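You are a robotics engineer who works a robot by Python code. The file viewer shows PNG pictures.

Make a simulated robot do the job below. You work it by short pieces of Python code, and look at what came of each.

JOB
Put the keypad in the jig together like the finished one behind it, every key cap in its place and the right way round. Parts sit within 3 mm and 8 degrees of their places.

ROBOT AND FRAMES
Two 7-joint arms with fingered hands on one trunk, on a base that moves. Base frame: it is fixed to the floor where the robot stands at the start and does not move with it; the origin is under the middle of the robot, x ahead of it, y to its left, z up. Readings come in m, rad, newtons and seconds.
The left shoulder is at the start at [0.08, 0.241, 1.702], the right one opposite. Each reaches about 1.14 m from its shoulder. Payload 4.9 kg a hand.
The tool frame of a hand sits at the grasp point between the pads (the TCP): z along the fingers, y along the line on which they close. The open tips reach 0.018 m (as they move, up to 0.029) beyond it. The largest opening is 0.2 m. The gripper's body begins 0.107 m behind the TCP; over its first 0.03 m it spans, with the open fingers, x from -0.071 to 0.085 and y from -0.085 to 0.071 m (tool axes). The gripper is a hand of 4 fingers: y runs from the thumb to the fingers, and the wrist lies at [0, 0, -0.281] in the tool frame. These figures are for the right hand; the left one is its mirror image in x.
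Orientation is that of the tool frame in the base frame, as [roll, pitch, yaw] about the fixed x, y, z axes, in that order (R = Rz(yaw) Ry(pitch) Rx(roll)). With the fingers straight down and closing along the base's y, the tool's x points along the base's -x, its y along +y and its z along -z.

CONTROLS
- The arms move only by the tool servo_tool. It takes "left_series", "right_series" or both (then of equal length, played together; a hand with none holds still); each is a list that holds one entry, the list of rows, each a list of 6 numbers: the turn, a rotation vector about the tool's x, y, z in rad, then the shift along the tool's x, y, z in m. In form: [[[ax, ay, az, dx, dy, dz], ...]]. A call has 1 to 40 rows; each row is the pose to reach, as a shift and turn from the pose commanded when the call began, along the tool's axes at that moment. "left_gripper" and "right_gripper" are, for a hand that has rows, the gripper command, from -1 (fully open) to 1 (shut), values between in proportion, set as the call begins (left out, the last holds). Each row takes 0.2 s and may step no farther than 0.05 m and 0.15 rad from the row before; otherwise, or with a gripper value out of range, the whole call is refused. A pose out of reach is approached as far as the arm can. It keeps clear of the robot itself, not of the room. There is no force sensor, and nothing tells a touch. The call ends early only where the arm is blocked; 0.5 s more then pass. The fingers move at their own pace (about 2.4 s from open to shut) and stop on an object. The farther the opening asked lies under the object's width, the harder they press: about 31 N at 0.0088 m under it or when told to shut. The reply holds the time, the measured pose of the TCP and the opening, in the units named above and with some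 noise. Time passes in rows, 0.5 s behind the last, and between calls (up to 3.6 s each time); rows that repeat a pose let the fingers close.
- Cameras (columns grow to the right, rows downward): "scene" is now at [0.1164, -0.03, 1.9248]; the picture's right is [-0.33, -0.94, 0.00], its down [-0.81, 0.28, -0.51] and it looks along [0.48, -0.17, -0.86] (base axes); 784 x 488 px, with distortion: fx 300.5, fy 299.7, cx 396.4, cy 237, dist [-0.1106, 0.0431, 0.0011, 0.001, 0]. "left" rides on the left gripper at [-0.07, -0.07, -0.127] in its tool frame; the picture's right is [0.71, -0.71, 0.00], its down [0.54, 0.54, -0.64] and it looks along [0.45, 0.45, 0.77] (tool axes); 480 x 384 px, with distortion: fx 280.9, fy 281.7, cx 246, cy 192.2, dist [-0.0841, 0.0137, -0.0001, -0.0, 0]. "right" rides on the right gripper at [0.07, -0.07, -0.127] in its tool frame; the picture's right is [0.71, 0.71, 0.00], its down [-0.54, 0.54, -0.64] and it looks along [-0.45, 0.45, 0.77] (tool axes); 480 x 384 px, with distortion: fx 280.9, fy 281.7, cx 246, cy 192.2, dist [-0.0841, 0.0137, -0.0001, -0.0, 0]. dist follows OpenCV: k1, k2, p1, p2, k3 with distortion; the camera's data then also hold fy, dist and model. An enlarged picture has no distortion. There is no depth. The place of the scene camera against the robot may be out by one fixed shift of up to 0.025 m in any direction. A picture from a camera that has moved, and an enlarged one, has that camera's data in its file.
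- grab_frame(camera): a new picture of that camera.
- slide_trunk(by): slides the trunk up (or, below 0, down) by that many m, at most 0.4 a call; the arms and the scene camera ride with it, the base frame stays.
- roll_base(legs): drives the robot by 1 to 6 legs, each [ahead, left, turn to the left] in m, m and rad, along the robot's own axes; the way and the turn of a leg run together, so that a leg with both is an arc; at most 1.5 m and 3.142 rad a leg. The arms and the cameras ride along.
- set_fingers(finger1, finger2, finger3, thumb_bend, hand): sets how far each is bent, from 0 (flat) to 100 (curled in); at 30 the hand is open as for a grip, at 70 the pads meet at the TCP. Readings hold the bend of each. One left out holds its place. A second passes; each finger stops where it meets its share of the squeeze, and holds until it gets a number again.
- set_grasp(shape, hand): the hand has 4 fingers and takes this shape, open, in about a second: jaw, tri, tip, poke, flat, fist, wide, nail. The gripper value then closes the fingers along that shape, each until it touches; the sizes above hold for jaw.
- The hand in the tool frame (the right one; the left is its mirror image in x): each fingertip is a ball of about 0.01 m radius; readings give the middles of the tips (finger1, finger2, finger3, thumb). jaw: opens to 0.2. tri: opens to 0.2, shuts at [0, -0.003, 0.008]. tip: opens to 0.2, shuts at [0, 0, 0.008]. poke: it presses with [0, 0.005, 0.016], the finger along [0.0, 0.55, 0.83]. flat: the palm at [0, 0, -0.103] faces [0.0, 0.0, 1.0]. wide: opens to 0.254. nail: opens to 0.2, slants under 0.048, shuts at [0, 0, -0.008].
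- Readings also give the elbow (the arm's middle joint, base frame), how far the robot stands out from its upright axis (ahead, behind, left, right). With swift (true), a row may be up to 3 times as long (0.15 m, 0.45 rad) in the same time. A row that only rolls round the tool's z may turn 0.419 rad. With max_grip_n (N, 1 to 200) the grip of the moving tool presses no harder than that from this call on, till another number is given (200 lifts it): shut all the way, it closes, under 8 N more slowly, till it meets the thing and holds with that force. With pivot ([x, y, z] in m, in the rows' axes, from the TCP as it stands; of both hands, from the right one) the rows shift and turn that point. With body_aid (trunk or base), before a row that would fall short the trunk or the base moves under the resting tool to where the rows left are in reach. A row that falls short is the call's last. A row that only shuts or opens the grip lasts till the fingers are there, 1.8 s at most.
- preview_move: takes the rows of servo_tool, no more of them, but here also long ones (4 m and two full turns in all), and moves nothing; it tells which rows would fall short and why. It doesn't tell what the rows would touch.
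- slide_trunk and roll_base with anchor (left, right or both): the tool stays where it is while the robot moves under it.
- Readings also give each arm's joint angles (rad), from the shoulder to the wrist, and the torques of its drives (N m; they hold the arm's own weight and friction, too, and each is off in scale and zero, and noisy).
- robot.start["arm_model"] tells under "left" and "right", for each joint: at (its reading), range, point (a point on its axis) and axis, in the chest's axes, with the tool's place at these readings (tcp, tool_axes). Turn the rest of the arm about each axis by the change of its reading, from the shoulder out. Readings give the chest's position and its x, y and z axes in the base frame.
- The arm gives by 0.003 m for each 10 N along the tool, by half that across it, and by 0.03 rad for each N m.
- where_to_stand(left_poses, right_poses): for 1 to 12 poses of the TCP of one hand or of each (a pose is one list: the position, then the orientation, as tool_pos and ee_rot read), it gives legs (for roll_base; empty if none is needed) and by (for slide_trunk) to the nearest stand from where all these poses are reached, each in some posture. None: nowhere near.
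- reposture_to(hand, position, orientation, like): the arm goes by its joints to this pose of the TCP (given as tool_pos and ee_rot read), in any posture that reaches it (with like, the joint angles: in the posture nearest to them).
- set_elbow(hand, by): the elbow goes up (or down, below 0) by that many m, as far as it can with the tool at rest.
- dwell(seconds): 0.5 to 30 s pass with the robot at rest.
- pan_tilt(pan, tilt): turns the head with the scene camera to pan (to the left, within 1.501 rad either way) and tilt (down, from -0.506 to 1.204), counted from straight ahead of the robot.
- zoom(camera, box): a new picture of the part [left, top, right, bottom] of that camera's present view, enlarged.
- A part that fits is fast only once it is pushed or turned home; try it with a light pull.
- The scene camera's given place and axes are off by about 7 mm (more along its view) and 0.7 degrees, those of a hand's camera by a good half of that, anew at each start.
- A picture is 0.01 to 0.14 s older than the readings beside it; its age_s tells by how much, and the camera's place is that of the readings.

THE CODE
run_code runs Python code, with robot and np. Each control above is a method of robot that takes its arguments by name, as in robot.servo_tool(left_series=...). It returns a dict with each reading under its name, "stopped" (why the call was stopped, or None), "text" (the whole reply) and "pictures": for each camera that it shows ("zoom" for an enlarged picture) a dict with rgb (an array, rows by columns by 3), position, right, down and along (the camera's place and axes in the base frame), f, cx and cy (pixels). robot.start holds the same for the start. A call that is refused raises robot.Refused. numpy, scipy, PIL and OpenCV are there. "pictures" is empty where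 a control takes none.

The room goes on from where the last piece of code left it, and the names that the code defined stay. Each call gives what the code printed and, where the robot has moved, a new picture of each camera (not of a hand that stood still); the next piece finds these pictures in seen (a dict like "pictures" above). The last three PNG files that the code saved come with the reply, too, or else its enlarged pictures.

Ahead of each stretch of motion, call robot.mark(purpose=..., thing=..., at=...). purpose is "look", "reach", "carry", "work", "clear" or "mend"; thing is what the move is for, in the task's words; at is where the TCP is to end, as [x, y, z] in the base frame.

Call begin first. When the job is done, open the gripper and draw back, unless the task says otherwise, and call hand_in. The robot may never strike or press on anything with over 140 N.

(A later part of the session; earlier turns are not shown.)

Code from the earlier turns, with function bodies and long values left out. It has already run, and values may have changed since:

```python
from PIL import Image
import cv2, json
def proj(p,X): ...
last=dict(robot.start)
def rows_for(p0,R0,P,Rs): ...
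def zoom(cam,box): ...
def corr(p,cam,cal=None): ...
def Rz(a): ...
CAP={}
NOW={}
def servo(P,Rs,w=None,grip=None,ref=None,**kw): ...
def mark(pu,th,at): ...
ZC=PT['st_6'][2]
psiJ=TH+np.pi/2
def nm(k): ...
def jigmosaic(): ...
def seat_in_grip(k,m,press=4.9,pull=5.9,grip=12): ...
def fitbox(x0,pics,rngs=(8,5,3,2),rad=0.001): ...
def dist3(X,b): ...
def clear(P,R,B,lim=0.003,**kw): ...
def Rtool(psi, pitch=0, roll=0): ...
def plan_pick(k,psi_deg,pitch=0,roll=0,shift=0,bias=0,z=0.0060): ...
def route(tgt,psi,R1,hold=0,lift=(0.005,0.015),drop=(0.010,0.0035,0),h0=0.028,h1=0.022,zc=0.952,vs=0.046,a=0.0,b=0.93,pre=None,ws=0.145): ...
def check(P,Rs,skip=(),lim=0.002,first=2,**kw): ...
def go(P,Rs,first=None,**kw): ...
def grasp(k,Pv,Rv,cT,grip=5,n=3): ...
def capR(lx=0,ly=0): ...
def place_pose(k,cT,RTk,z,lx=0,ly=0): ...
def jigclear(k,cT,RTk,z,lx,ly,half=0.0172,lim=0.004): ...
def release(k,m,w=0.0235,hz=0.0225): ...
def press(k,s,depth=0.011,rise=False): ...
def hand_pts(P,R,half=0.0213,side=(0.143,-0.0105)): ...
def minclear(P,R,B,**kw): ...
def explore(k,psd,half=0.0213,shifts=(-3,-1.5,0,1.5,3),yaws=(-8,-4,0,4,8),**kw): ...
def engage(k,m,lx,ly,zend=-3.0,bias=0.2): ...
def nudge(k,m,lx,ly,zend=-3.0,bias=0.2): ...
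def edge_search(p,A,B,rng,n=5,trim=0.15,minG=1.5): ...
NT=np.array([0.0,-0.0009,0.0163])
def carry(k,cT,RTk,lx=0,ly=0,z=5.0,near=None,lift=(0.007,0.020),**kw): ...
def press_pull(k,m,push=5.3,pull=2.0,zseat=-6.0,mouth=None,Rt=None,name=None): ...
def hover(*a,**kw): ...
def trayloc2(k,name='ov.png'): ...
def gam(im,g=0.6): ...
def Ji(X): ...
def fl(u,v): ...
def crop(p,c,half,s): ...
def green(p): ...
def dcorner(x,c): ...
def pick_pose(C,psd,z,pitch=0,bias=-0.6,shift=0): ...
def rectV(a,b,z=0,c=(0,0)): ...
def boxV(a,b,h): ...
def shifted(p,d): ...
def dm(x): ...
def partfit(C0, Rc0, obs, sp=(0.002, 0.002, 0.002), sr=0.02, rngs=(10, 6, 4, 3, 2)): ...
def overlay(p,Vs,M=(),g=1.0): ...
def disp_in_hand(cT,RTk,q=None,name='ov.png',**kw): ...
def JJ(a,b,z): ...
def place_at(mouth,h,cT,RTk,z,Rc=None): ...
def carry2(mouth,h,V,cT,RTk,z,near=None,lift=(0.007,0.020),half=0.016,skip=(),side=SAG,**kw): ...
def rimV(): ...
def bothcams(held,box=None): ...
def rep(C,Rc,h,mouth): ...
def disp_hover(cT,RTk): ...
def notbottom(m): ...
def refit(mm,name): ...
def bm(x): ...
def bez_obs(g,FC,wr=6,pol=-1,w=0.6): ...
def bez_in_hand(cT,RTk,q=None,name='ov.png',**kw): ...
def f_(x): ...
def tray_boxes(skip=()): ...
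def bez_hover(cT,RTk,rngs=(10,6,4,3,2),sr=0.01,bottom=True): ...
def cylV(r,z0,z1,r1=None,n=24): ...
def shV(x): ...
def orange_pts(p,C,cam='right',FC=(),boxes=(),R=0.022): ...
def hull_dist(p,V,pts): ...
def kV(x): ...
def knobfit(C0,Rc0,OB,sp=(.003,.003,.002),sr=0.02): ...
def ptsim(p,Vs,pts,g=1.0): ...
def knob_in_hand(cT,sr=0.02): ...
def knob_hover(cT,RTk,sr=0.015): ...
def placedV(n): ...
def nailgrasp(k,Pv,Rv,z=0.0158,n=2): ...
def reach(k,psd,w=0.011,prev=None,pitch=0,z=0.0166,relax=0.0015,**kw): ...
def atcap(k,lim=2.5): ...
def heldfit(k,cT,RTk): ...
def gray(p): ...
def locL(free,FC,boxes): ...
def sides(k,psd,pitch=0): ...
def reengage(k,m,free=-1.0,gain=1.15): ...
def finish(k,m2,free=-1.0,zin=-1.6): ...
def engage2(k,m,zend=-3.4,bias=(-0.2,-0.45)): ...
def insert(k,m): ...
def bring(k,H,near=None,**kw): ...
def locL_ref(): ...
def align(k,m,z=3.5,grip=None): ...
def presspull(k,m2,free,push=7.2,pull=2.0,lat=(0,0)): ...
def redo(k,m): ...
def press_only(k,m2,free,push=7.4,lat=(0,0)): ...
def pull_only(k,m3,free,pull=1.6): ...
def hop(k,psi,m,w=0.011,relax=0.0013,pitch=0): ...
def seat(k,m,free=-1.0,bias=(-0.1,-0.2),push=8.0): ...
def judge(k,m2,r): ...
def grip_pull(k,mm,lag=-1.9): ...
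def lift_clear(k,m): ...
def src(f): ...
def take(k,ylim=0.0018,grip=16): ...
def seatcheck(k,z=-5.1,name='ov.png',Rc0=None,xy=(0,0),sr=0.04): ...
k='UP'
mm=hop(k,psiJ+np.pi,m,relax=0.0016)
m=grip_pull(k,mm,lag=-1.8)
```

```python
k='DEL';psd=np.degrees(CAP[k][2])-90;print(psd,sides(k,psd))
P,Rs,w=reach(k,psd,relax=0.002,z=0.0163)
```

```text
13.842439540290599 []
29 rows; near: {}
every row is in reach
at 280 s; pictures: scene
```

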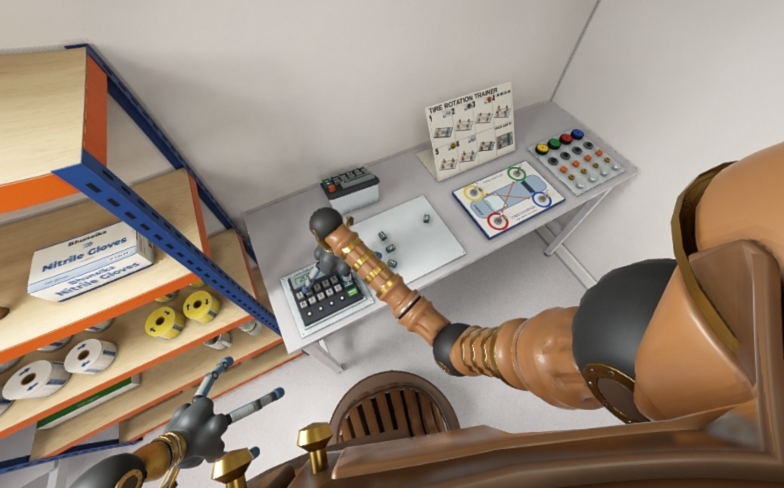

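```python
print([j['range'] for j in robot.start['arm_model']['right']['joints']] if 'joints' in robot.start['arm_model']['right'] else robot.start['arm_model']['right'])
print(sides(k,psd+180))
P2,Rs2,w=reach(k,psd+180,relax=0.002,z=0.0163)
print(robot.preview_move(right_series=[rows_for(*NOW['cmd'],P2,Rs2)])['text'][:900])
```

```text
{'at': [0.23998, -0.02478, 0.15987, 2.0443, 0.00524, -2.01132, -1.96838], 'range': [[-1.8675, 1.8675], [-1.15192, 2.16421], [-2.56563, 2.56563], [0.03491, 2.56563], [-2.86234, 2.86234], [-2.00713, 2.00713], [-3.00197, 3.00197]], 'point': [[0.0737, -0.239, 0.111], [0.0741, -0.2391, 0.0007], [0.0713, -0.2385, -0.1335], [0.103, -0.2531, -0.4473], [0.2291, -0.3063, -0.4268], [0.4618, -0.4041, -0.304], [0.4626, -0.4044, -0.374]], 'axis': [[0.0035, -0.0011, -1.0], [-0.2377, -0.9713, 0.0002], [-0.0207, 0.0048, -0.9998], [-0.3893, -0.9211, 0.0036], [0.829, -0.3486, 0.4373], [-0.3871, -0.922, -0.0012], [0.0117, -0.0036, -0.9999]], 'slides': [False, False, False, False, False, False, False], 'tcp': [0.4651, -0.4052, -0.5847], 'tool_axes': [[-0.9999, -0.0001, -0.0117], [0.0, 1.0, -0.0036], [0.0117, -0.0036, -0.9999]]}
[]
13 rows; near: {}
every row is in reach
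every row is in reach
right fingertips at the last pose, as now bent (base frame): [[0.732, -0.265, 0.885], [0.693, -0.147, 0.881], [0.673, -0.024, 0.886], [0.712, -0.142, 0.881]]
at 280 s; pictures: scene
```

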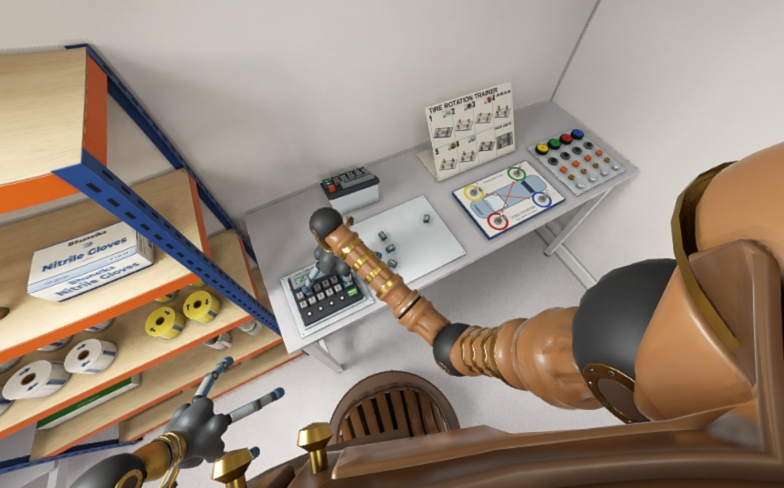

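```python
mark('reach',nm(k),P2[-1]);r=go(P2[:-2],Rs2[:-2],w=w);print(r['right_joint angles'],r.get('right_elbow'))
ok,Pv,Rv=atcap(k)
```

```text
t=283.6 stop=None P=[ 0.702  -0.1432  0.8981] err_mm=[-1.18  0.6   0.56] err_deg=[-0.02 -0.02 -0.13] w=0.0124 tips=[ 0.4 15.8  7.6],[  0.3 -15.8   8.1] q7=-2.998
[0.84, 0.319, -1.196, 1.599, 0.3, -1.71, -2.998] [0.3105, -0.2883, 1.1586]
seen ['SERV'] off [] rms 0.04 vision-cmd [-2.09 -0.4   0.5 ]
[31, 6] 0.14 cap vs map [-0.03  0.12  0.  ] [-0.2 -0.2 -0.1] in tool [ 0.77 -1.4  26.  ]
at 284 s; pictures: scene, right, ov2.png, ov.png
```

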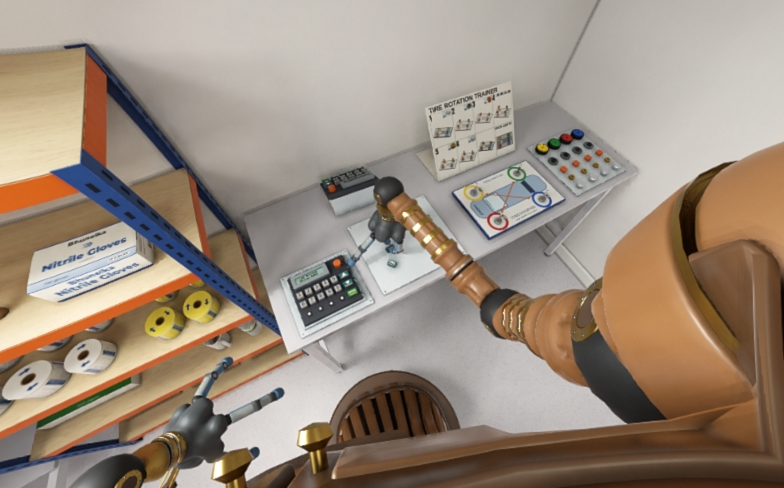

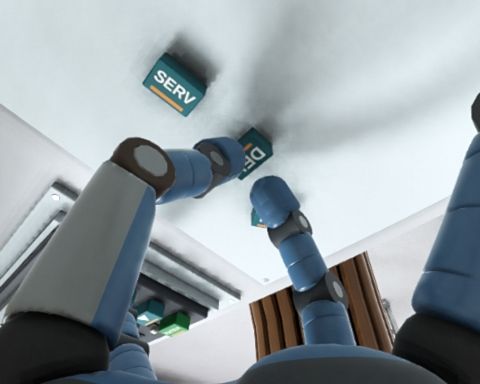

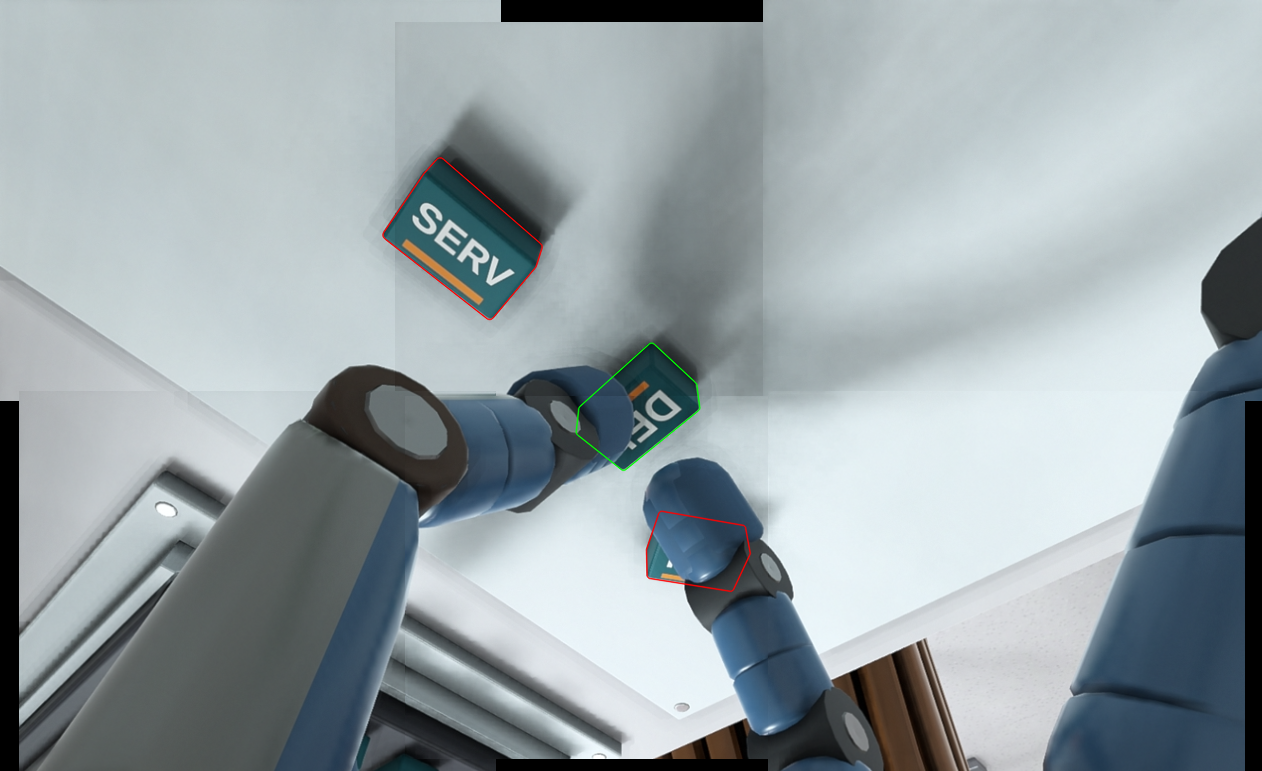

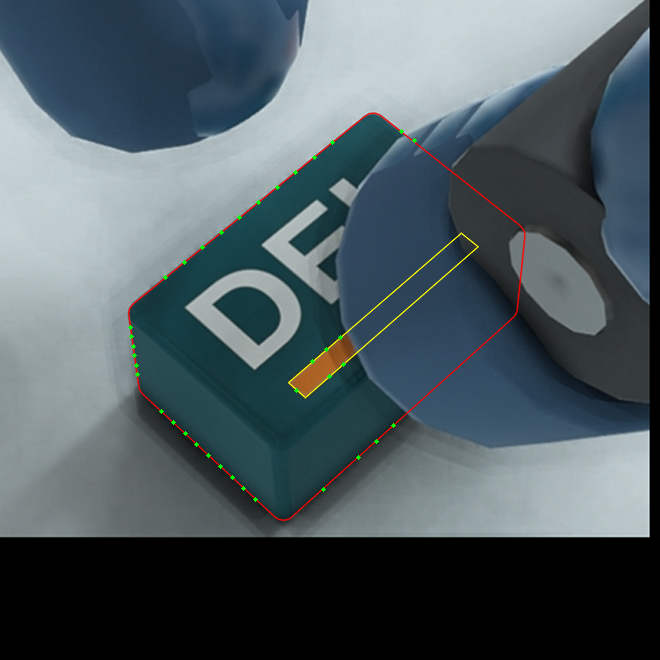

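```python
c0,R0=NOW['cmd'];now=Rv.T@(np.r_[CAP[k][:2],ZC-0.0002]-Pv);d=R0@(now-np.array([0.0003,-0.001,0.0161]))
mark('reach',nm(k),c0+d);r=servo([c0+d*[1,1,0.7],c0+d],[R0]*2,ref=NOW['cmd']);H=take(k)
```

```text
t=284.2 stop=None P=[ 0.7015 -0.1466  0.8877] err_mm=[-2.1  -2.42  0.  ] err_deg=[-0.13 -0.   -0.17] w=0.0124 tips=[ 0.4 15.8  7.6],[  0.3 -15.8   8.1] q7=-2.967
seen ['SERV'] off [] rms 0.05 vision-cmd [-1.58 -0.28  0.58]
[34, 4] 0.15 cap vs map [ 0.05  0.1  -0.  ] [ 0.   0.1 -0.1] in tool [ 0.21 -0.54 16.18]
t=285.3 stop=None P=[ 0.7029 -0.146   0.8884] err_mm=[-0.73 -1.84  1.01] err_deg=[-0.01  0.09 -0.12] w=0.0 tips=[0.1 9.7 7. ],[-0.1 -9.5  7.9] q7=-2.953
[[0.1368, -0.0006, -0.0057], [0.0001, 0.0097, 0.007], [-0.139, -0.0004, -0.0082], [-0.0001, -0.0095, 0.0079]]
[20, 0] 0.05 held [-0.33 -1.85 16.26] [-1.3  0.2 -0.7]
at 285 s; pictures: scene, right, ov2.png, ov.png, ov3.png
```

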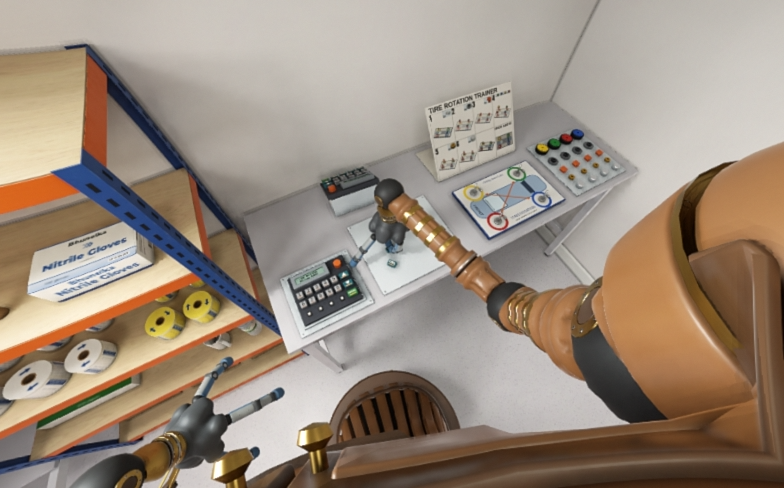

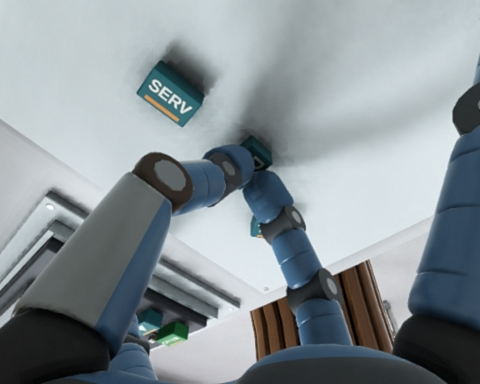

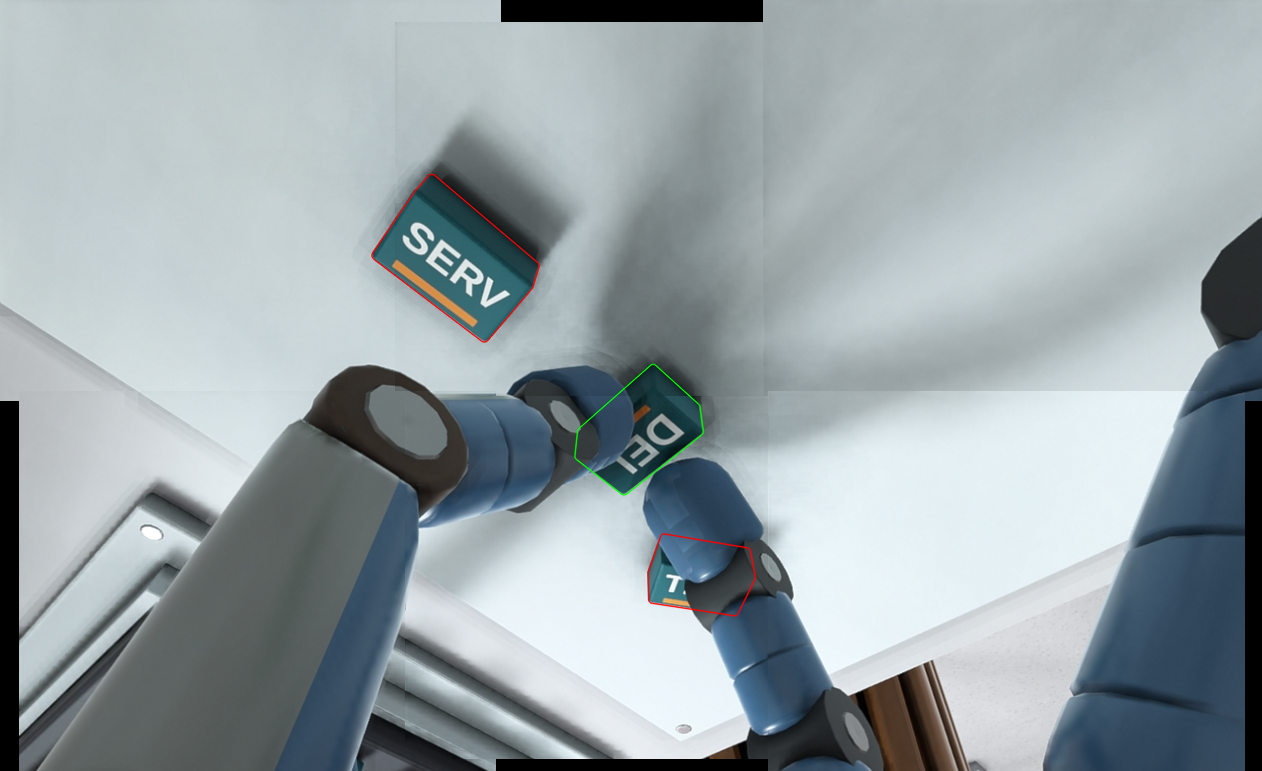

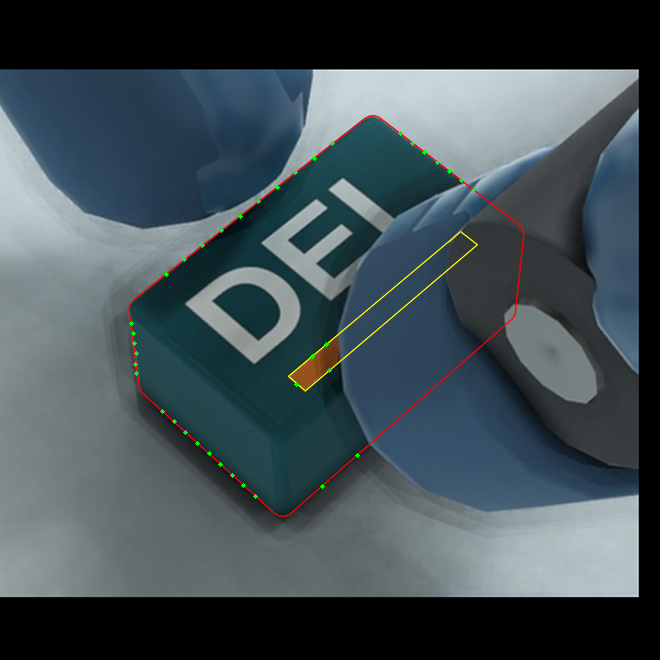

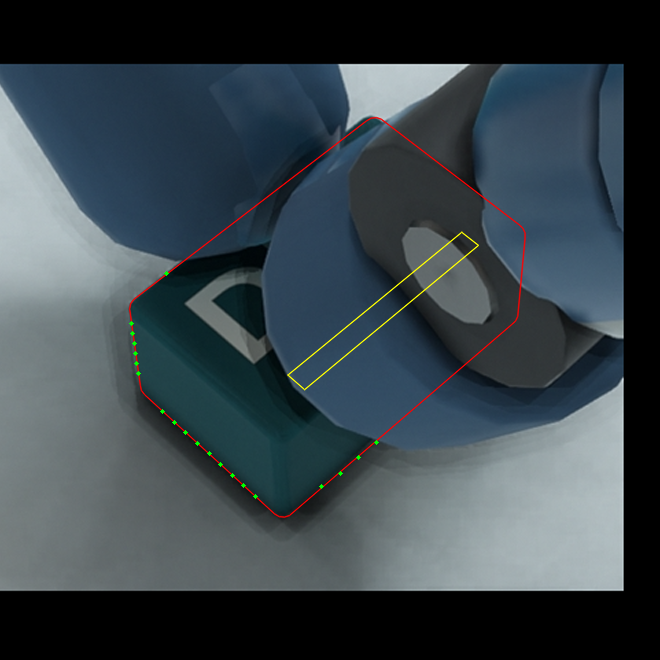

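```python
m=bring(k,H,near=psiJ,hold=1);print(last['right_joint torques'],last['right_joint angles'])
```

```text
28 rows; near: {}
right hand would fall short: row 25, 26, 27, 28 (row 25: joint 3, 7 at its end (1 is at the shoulder); short by 0.003 m and 1.414 rad; another posture of the arm reaches the last pose; with body_aid the robot looks for a place from which the rows are in reach)
cap clearance (np.float64(0.023731221076259492), 'pENTER')
t=291.2 stop=None P=[0.5685 0.0576 0.9239] err_mm=[-0.98 -1.4   0.24] err_deg=[-0.   -0.17  0.09] w=0.0 tips=[0.1 9.7 7. ],[-0.1 -9.5  7.9] q7=0.463
locate right ['OIL', 'TIRE', 'SERV', 'sDN', 's7', 's9', 's5', 's4', 's3', 's8'] d [-0.4  0.3  2.4 -0.5 -0.2 -0.6] med 0.17
left ref 75 d [ 0.35  1.11 -0.67 -1.88  0.15 -0.44] med 0.09
right only [20, 0] 0.13 DEL: bottom - stem top (right,up,z) mm [ 1.25 -2.35  5.56]  rot deg [ 0.28 -0.59  0.31]
both [21, 0, 30] 0.31 DEL: bottom - stem top (right,up,z) mm [ 1.23 -2.43  5.37]  rot deg [ 0.06  0.1  -0.34]
in tool [-0.4  -1.86 16.56] [-0.19  0.08 -0.34] vision-cmd [-1.63 -1.49  0.64]
[-0.33, 10.38, 1.04, 12.73, 0.15, 0.06, 0.06] [0.358, 0.054, -0.977, 1.812, 0.045, -1.84, 0.463]
at 291 s; pictures: scene, right, ov.png
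```

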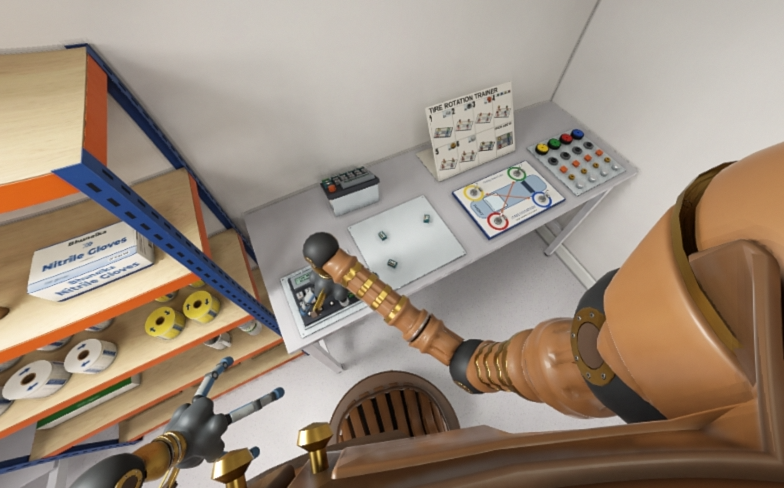

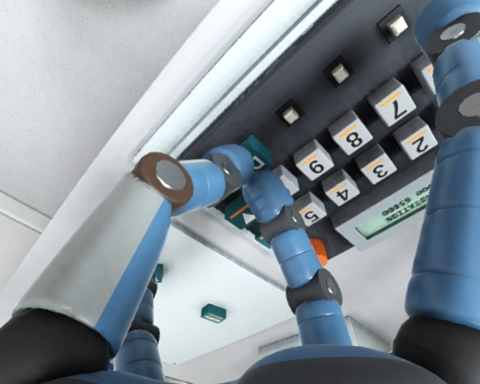

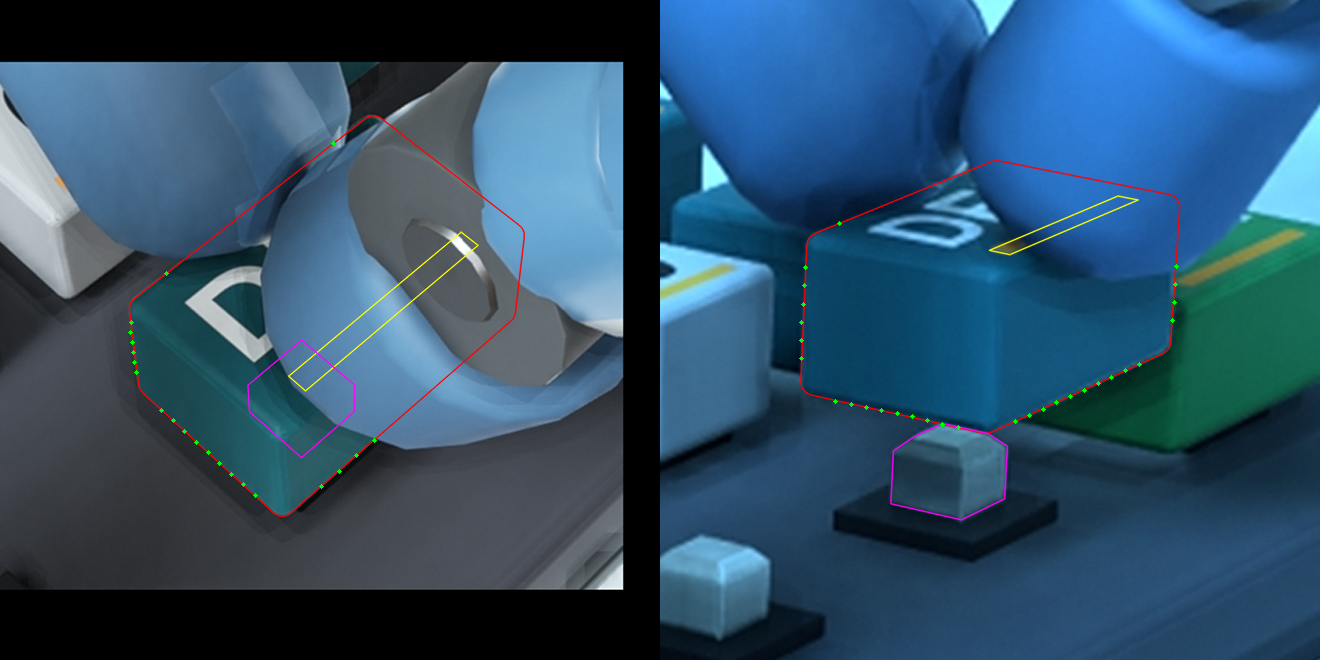

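```python
m3=seat(k,m,free=-0.5);print(last['right_joint torques'])
```

```text
t=292.5 stop=None P=[0.5716 0.0608 0.9155] err_mm=[0.19 0.   0.63] err_deg=[ 0.02 -0.15 -0.28] w=0.0 tips=[-0.2  8.8  8.8],[-0.1 -9.5  7.9] q7=0.468
locate right ['OIL', 'TIRE', 'SERV', 'sDN', 's7', 's9', 'sUP', 's4', 's3', 's8'] d [-0.6  0.6  1.3 -1.8 -0.5  0.2] med 0.18
left ref 65 d [ 0.21  1.32 -0.15 -2.29 -0.03 -0.74] med 0.09
right only [19, 0] 0.16 DEL: bottom - stem top (right,up,z) mm [-0.06  0.57 -3.91]  rot deg [-0.03 -0.78  0.08]
both [19, 0, 28] 0.2 DEL: bottom - stem top (right,up,z) mm [-0.19  0.43 -3.75]  rot deg [-0.29 -0.2  -0.05]
in tool [-0.34 -1.93 16.37] [-0.27 -0.2   0.26] vision-cmd [-0.88 -1.29  0.2 ]
t=293.3 stop=None P=[0.5708 0.0608 0.9119] err_mm=[-0.43  0.15  6.6 ] err_deg=[ 0.17 -0.41 -0.3 ] w=0.0 tips=[-0.2  8.8  8.8],[-0.1 -9.5  7.9] q7=0.466
elbow torque 5.14
locate right ['OIL', 'TIRE', 'SERV', 'sDN', 's9', 'sUP', 's4', 's3', 's8'] d [-1.4  0.9  0.9 -1.8  0.5 -0.1] med 0.16
left ref 48 d [-0.2   1.45  0.44 -2.85  0.1  -1.25] med 0.26
right only [19, 0] 0.12 DEL: bottom - stem top (right,up,z) mm [ 0.16  0.21 -6.22]  rot deg [-0.16 -0.25 -0.1 ]
both [19, 0, 29] 0.31 DEL: bottom - stem top (right,up,z) mm [-0.14 -0.09 -5.85]  rot deg [-0.27  1.24 -0.31]
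in tool [-0.45 -2.17 15.88] [-0.29  1.38 -0.27] vision-cmd [-0.95 -1.51  7.17]
[-0.15, 6.26, 1.34, 5.14, 0.16, 0.94, 0.1]
at 293 s; pictures: scene, right, ov2.png, ov3.png
```

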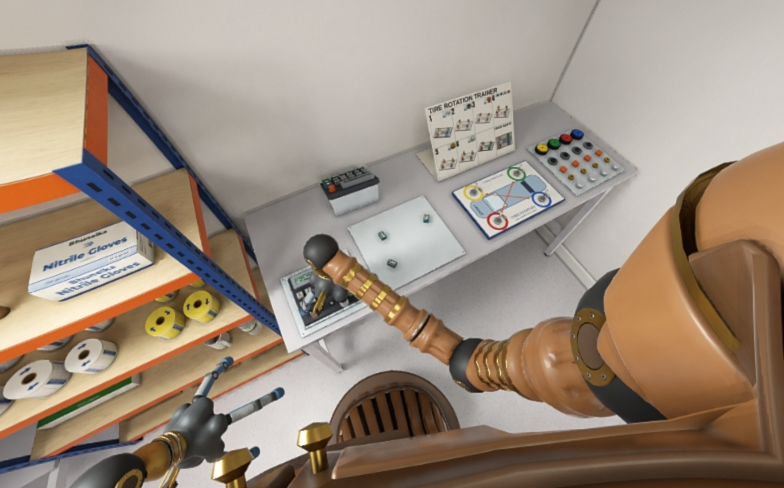

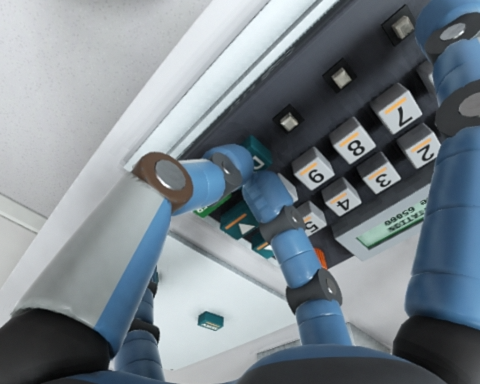

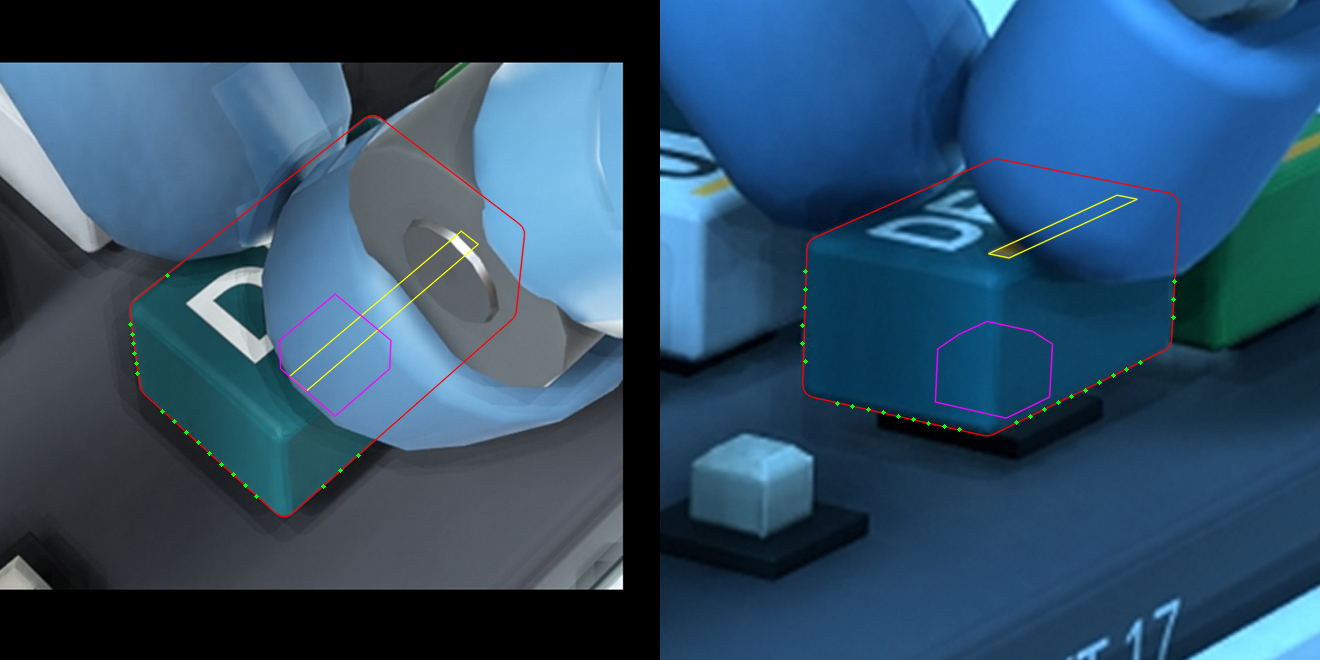

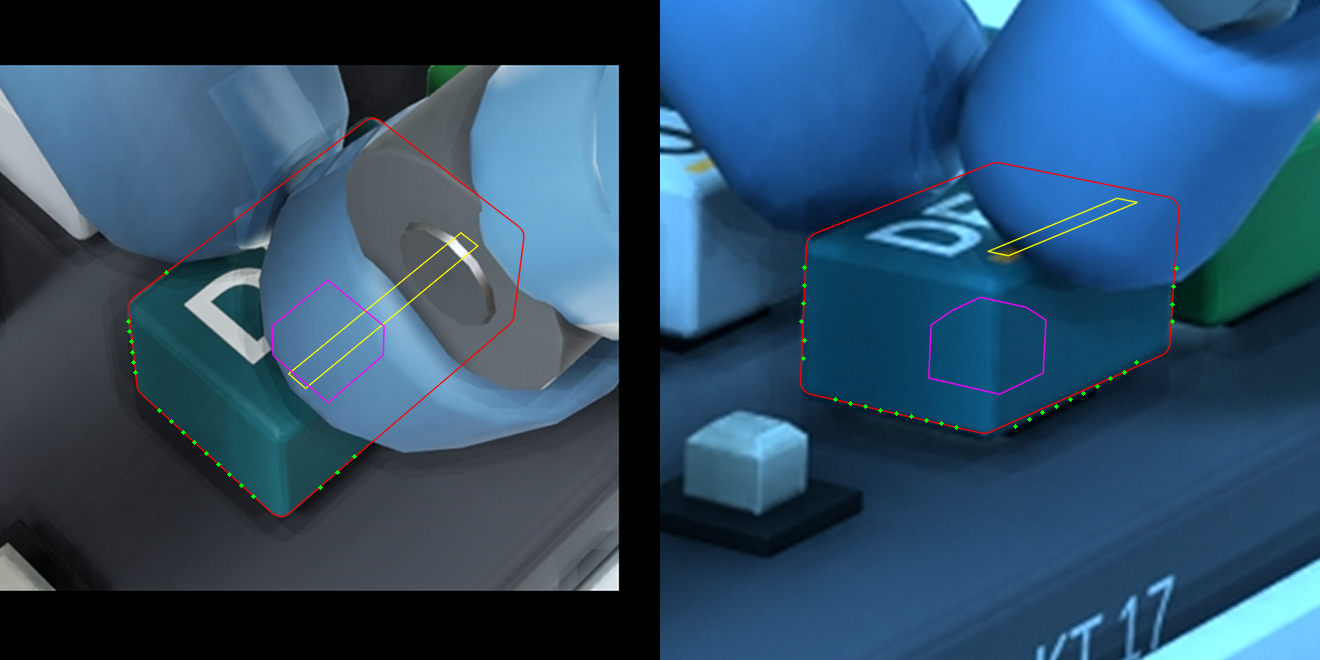

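```python
m=pull_only(k,m3,-0.5,pull=1.3)
```

```text
t=294.3 stop=None P=[0.5703 0.06   0.9127] err_mm=[-0.92 -0.57 -1.5 ] err_deg=[ 0.14 -0.09 -0.28] w=0.0 tips=[-0.2  8.8  8.8],[-0.1 -9.5  7.9] q7=0.464
locate right ['OIL', 'TIRE', 'SERV', 'sDN', 's9', 'sUP', 's4', 's3', 's8'] d [-2.4  0.8  1.2 -0.9  0.   0.4] med 0.17
left ref 69 d [ 0.38  1.39 -0.65 -2.03  0.15 -0.73] med 0.07
right only [19, 0] 0.07 DEL: bottom - stem top (right,up,z) mm [-0.1  -0.16 -5.53]  rot deg [-0.62  0.24 -0.22]
both [19, 0, 28] 0.24 DEL: bottom - stem top (right,up,z) mm [-0.17 -0.12 -5.76]  rot deg [-0.31  1.45 -0.17]
in tool [-0.46 -2.21 16.08] [0.23 0.21 0.14] vision-cmd [-0.86 -1.5  -1.51]
elbow torque 14.84 lag -1.51
DEL HOME, holds
at 294 s; pictures: scene, ov3.png
```

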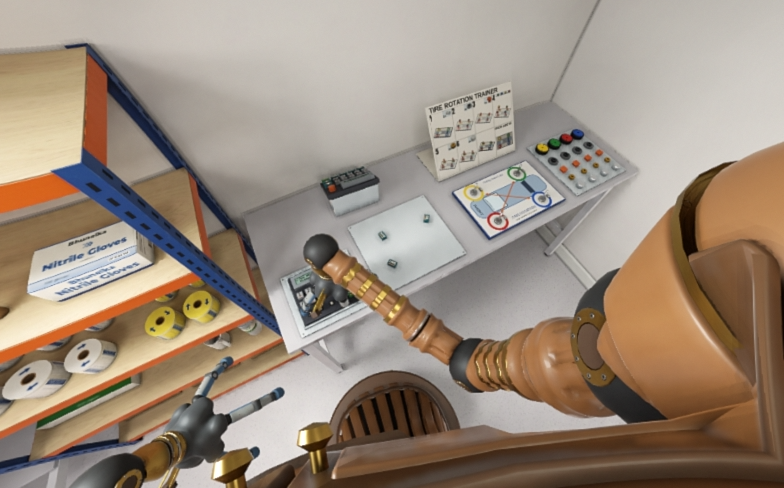

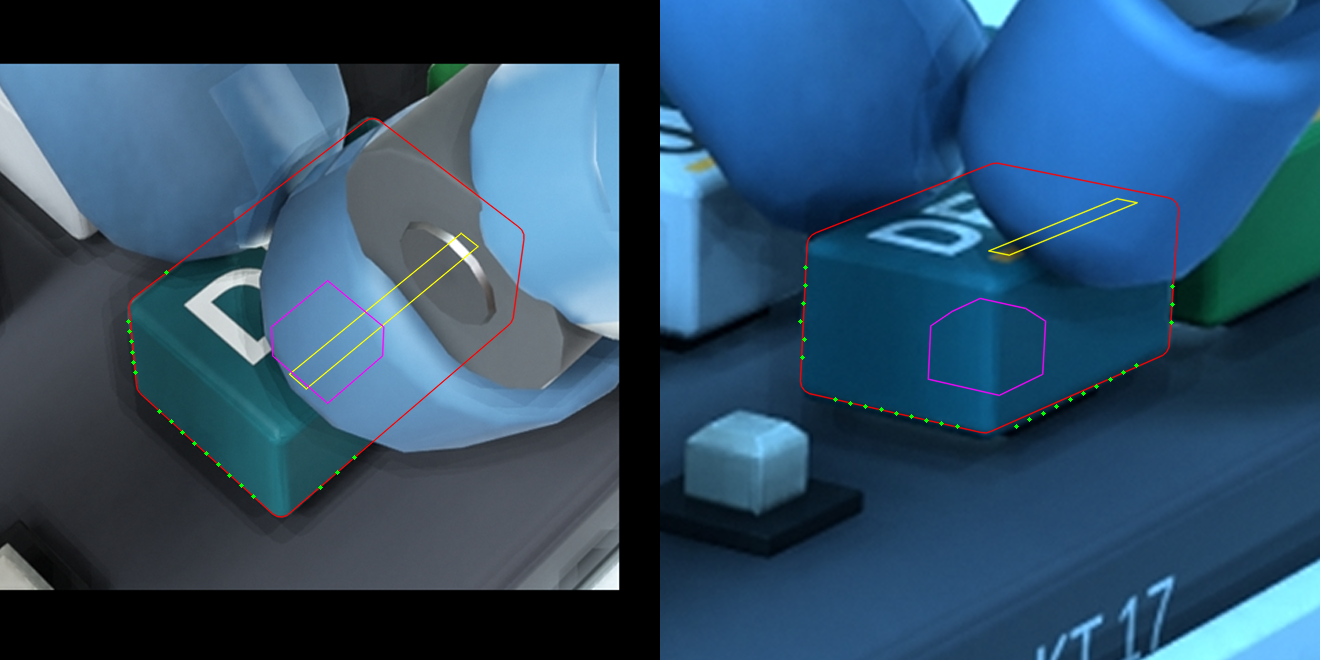

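```python
k='SERV';psd=np.degrees(CAP[k][2])+90;print(psd,sides(k,psd))
P,Rs,w=reach(k,psd,z=0.0163)
```

```text
-74.27946628823102 []
18 rows; near: {}
every row is in reach
at 294 s; pictures: scene
```

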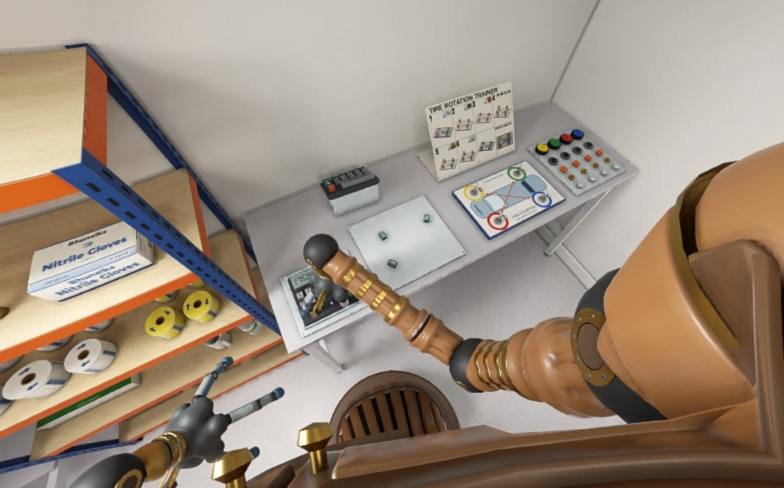

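```python
mark('reach',nm(k),P[-1]);r=go(P,Rs,w=w);CAP0=CAP[k].copy();ok,Pv,Rv=atcap(k)
def sideview(k):
    pl=robot.grab_frame(camera='left')['pictures']['left'];u,v=proj(corr(pl,'left'),np.r_[CAP[k][:2],ZC])[0]
    g=zoom('left',[u-20,v-16,u+20,v+16]);Image.fromarray(cv2.resize(g['rgb'][::-1,::-1],None,fx=2,fy=2,interpolation=cv2.INTER_CUBIC)).save('ov3.png')
sideview(k)
```

```text
t=298.3 stop=None P=[ 0.7624 -0.1346  0.8883] err_mm=[-1.44 -1.08 -0.3 ] err_deg=[-0.08 -0.15  0.01] w=0.0135 tips=[ 0.7 16.   7.5],[ -0.4 -15.6   8. ] q7=1.58
seen ['OIL'] off [] rms 0.01 vision-cmd [-1.38 -1.17 -0.18]
[36, 6] 0.34 cap vs map [ 0.35 -0.89 -0.  ] [-0.2  0.   0.3] in tool [ 0.35  0.32 16.32]
at 298 s; pictures: scene, right, ov2.png, ov.png, ov3.png
```

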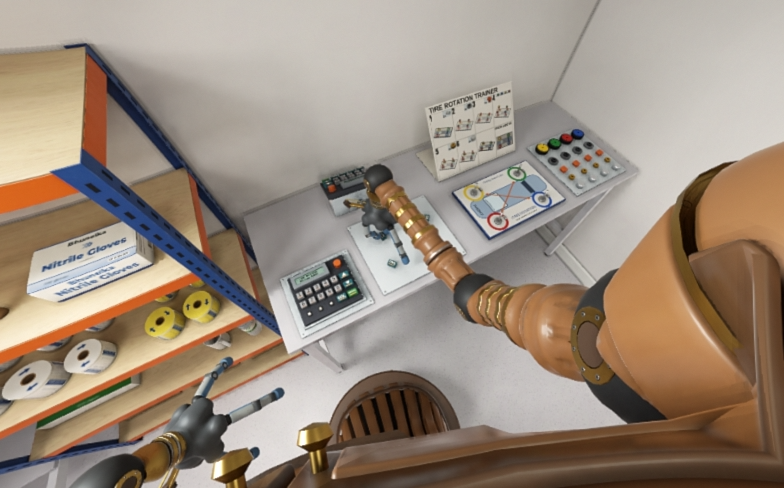

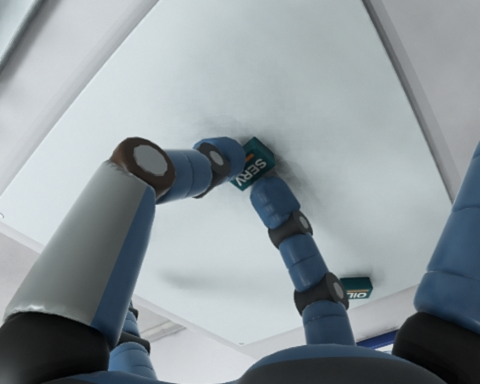

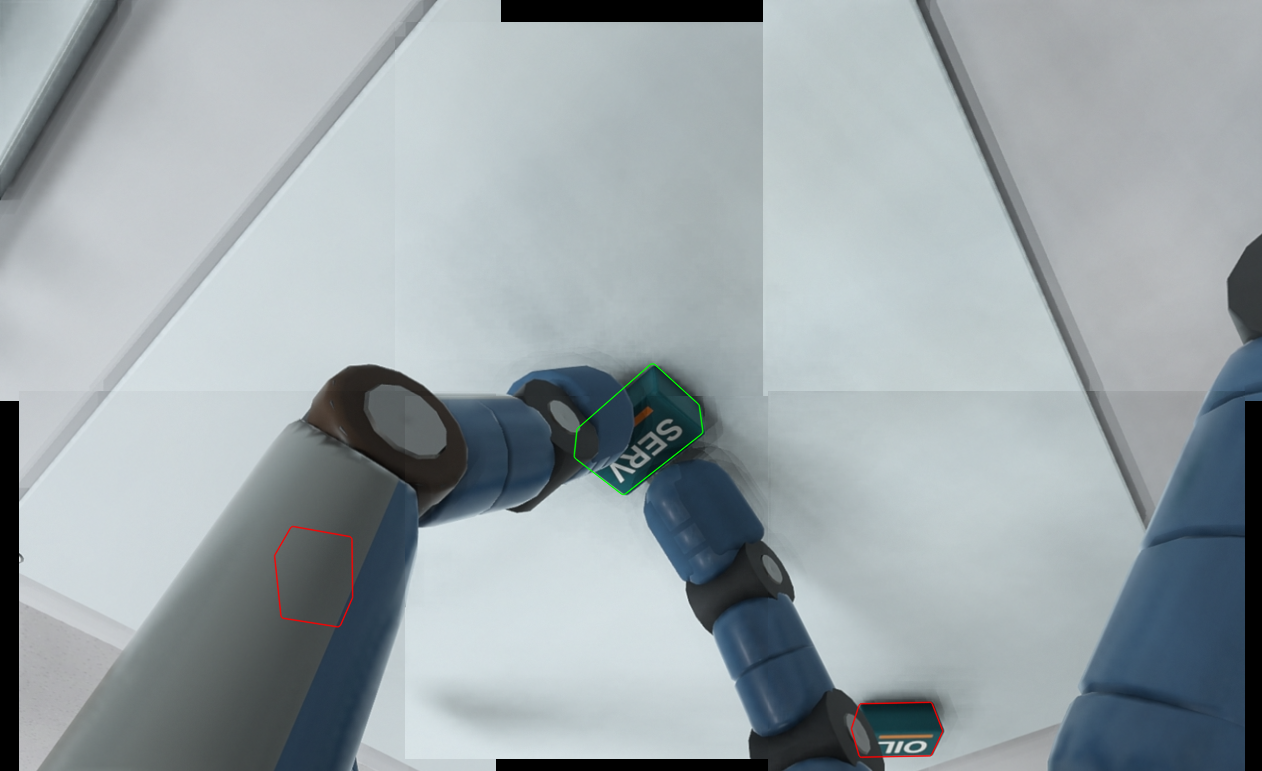

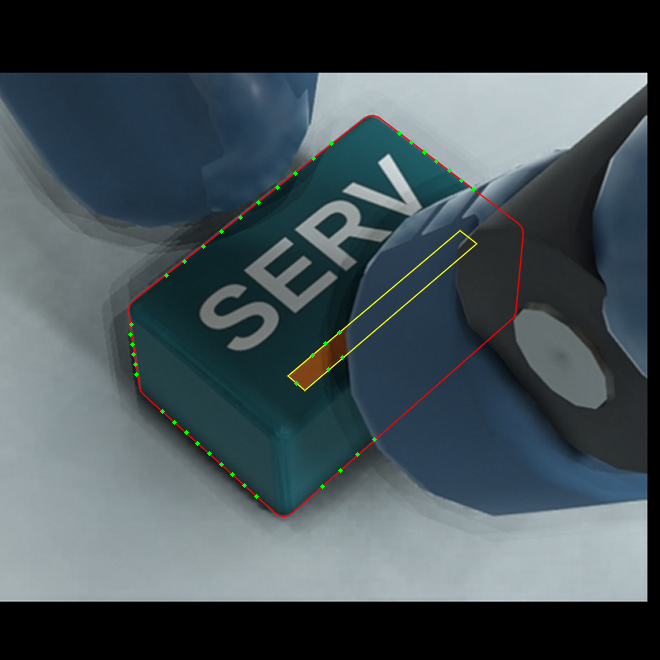

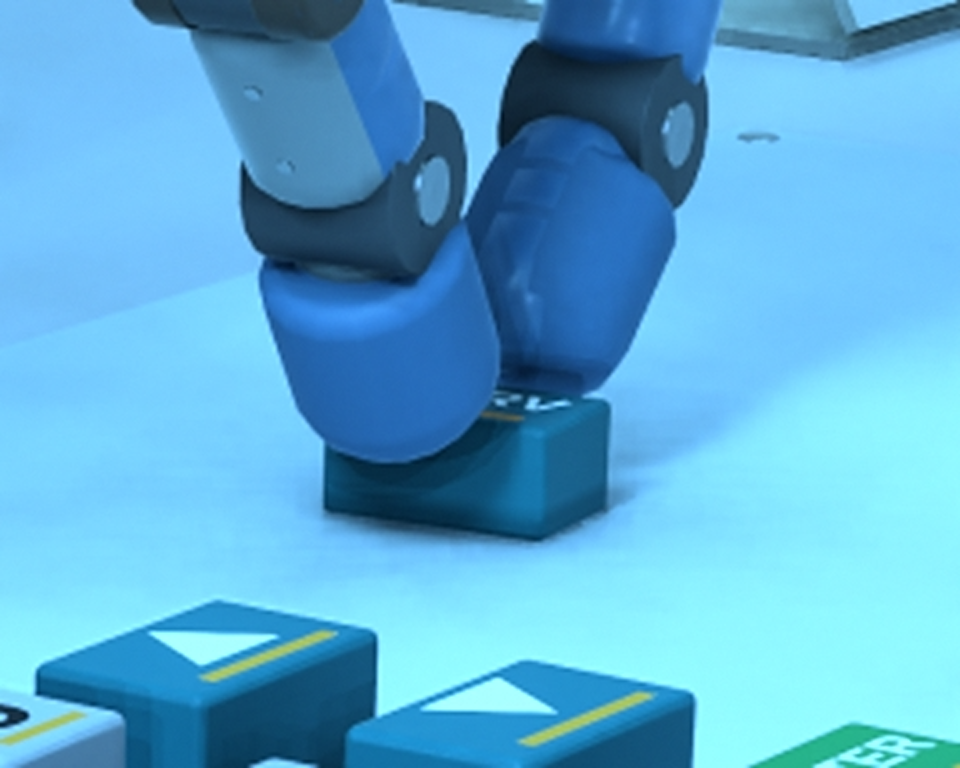

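```python
def shut(k,Pv,Rv,now=None,grip=16):
    c0,R0=NOW['cmd']
    if now is None: now=Rv.T@(np.r_[CAP[k][:2],ZC-0.0002]-Pv)
    d=R0@np.array([0,np.clip(now[1]+0.001,-0.001,0.001)*0.7,np.clip(now[2]-0.0159,-0.0012,0.0012)]);mark('reach',nm(k),c0+d)
    r=servo([c0+d]*2,[R0]*2,w=0.0,grip=grip,ref=NOW['cmd']);print(r['right_fingertips'])
    return heldfit(k,np.array([now[0],NT[1],NT[2]]),Rv.T@Rz(CAP[k][2]))
H=shut(k,Pv,Rv,now=np.array([0.0005,0.0001,0.016]))
```

```text
t=299.6 stop=None P=[ 0.7628 -0.1345  0.8899] err_mm=[-1.32 -0.26  1.43] err_deg=[-0.04 -0.18  0.05] w=0.0 tips=[0.3 8.  8.4],[ -0.3 -10.5   9.4] q7=1.578
[[0.1369, 0.0003, -0.005], [0.0003, 0.008, 0.0084], [-0.1359, -0.0008, -0.0047], [-0.0003, -0.0105, 0.0094]]
[21, 0] 0.2 held [-2.11  0.56 25.15] [-0.  -0.5  0. ]
TOO SHALLOW
at 300 s; pictures: scene, right, ov3.png
```

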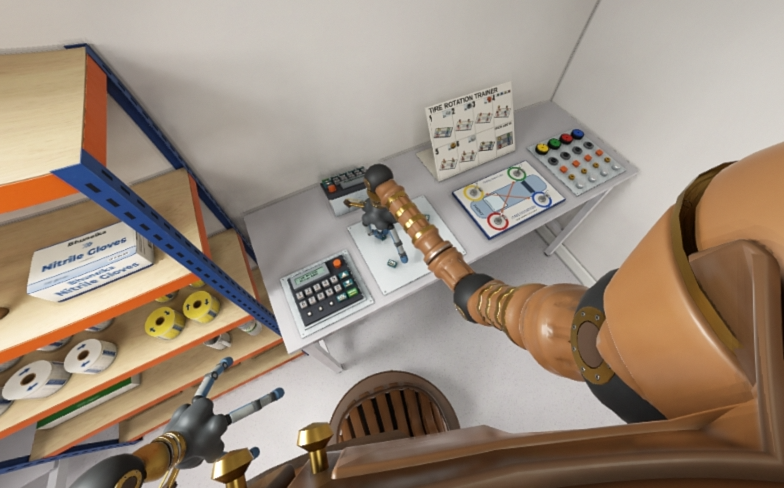

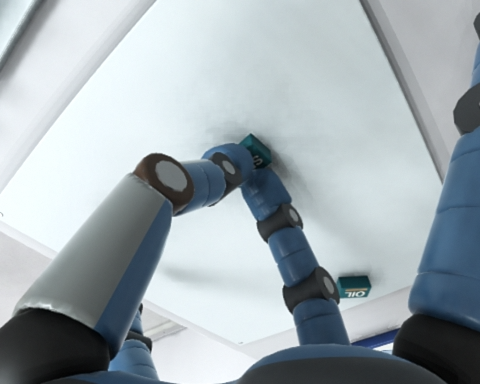

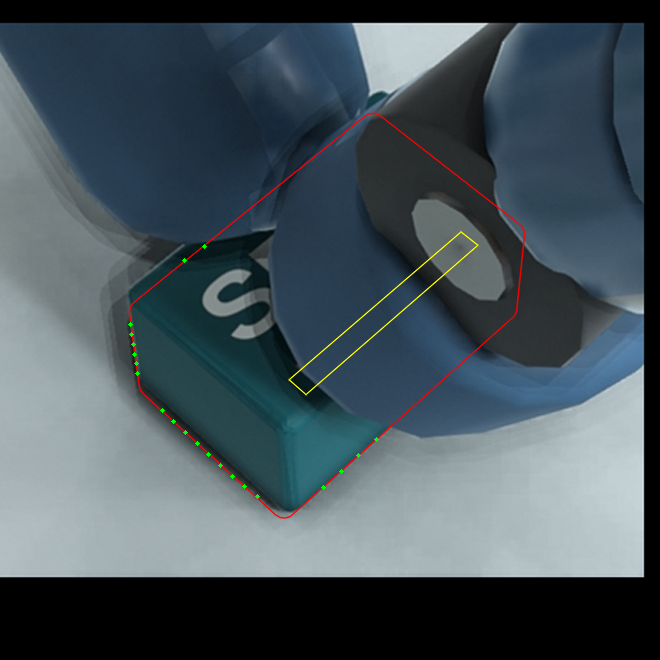

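```python
sideview(k)
g=zoom('right',[205,125,295,197]);Image.fromarray(cv2.resize(g['rgb'][::-1,::-1],None,fx=2,fy=2,interpolation=cv2.INTER_CUBIC)).save('ov2.png')
print(last['right_joint torques'])
```

```text
[-0.04, 21.38, 3.15, 11.47, 0.13, 0.07, 0.11]
at 300 s; pictures: ov3.png, ov2.png
```

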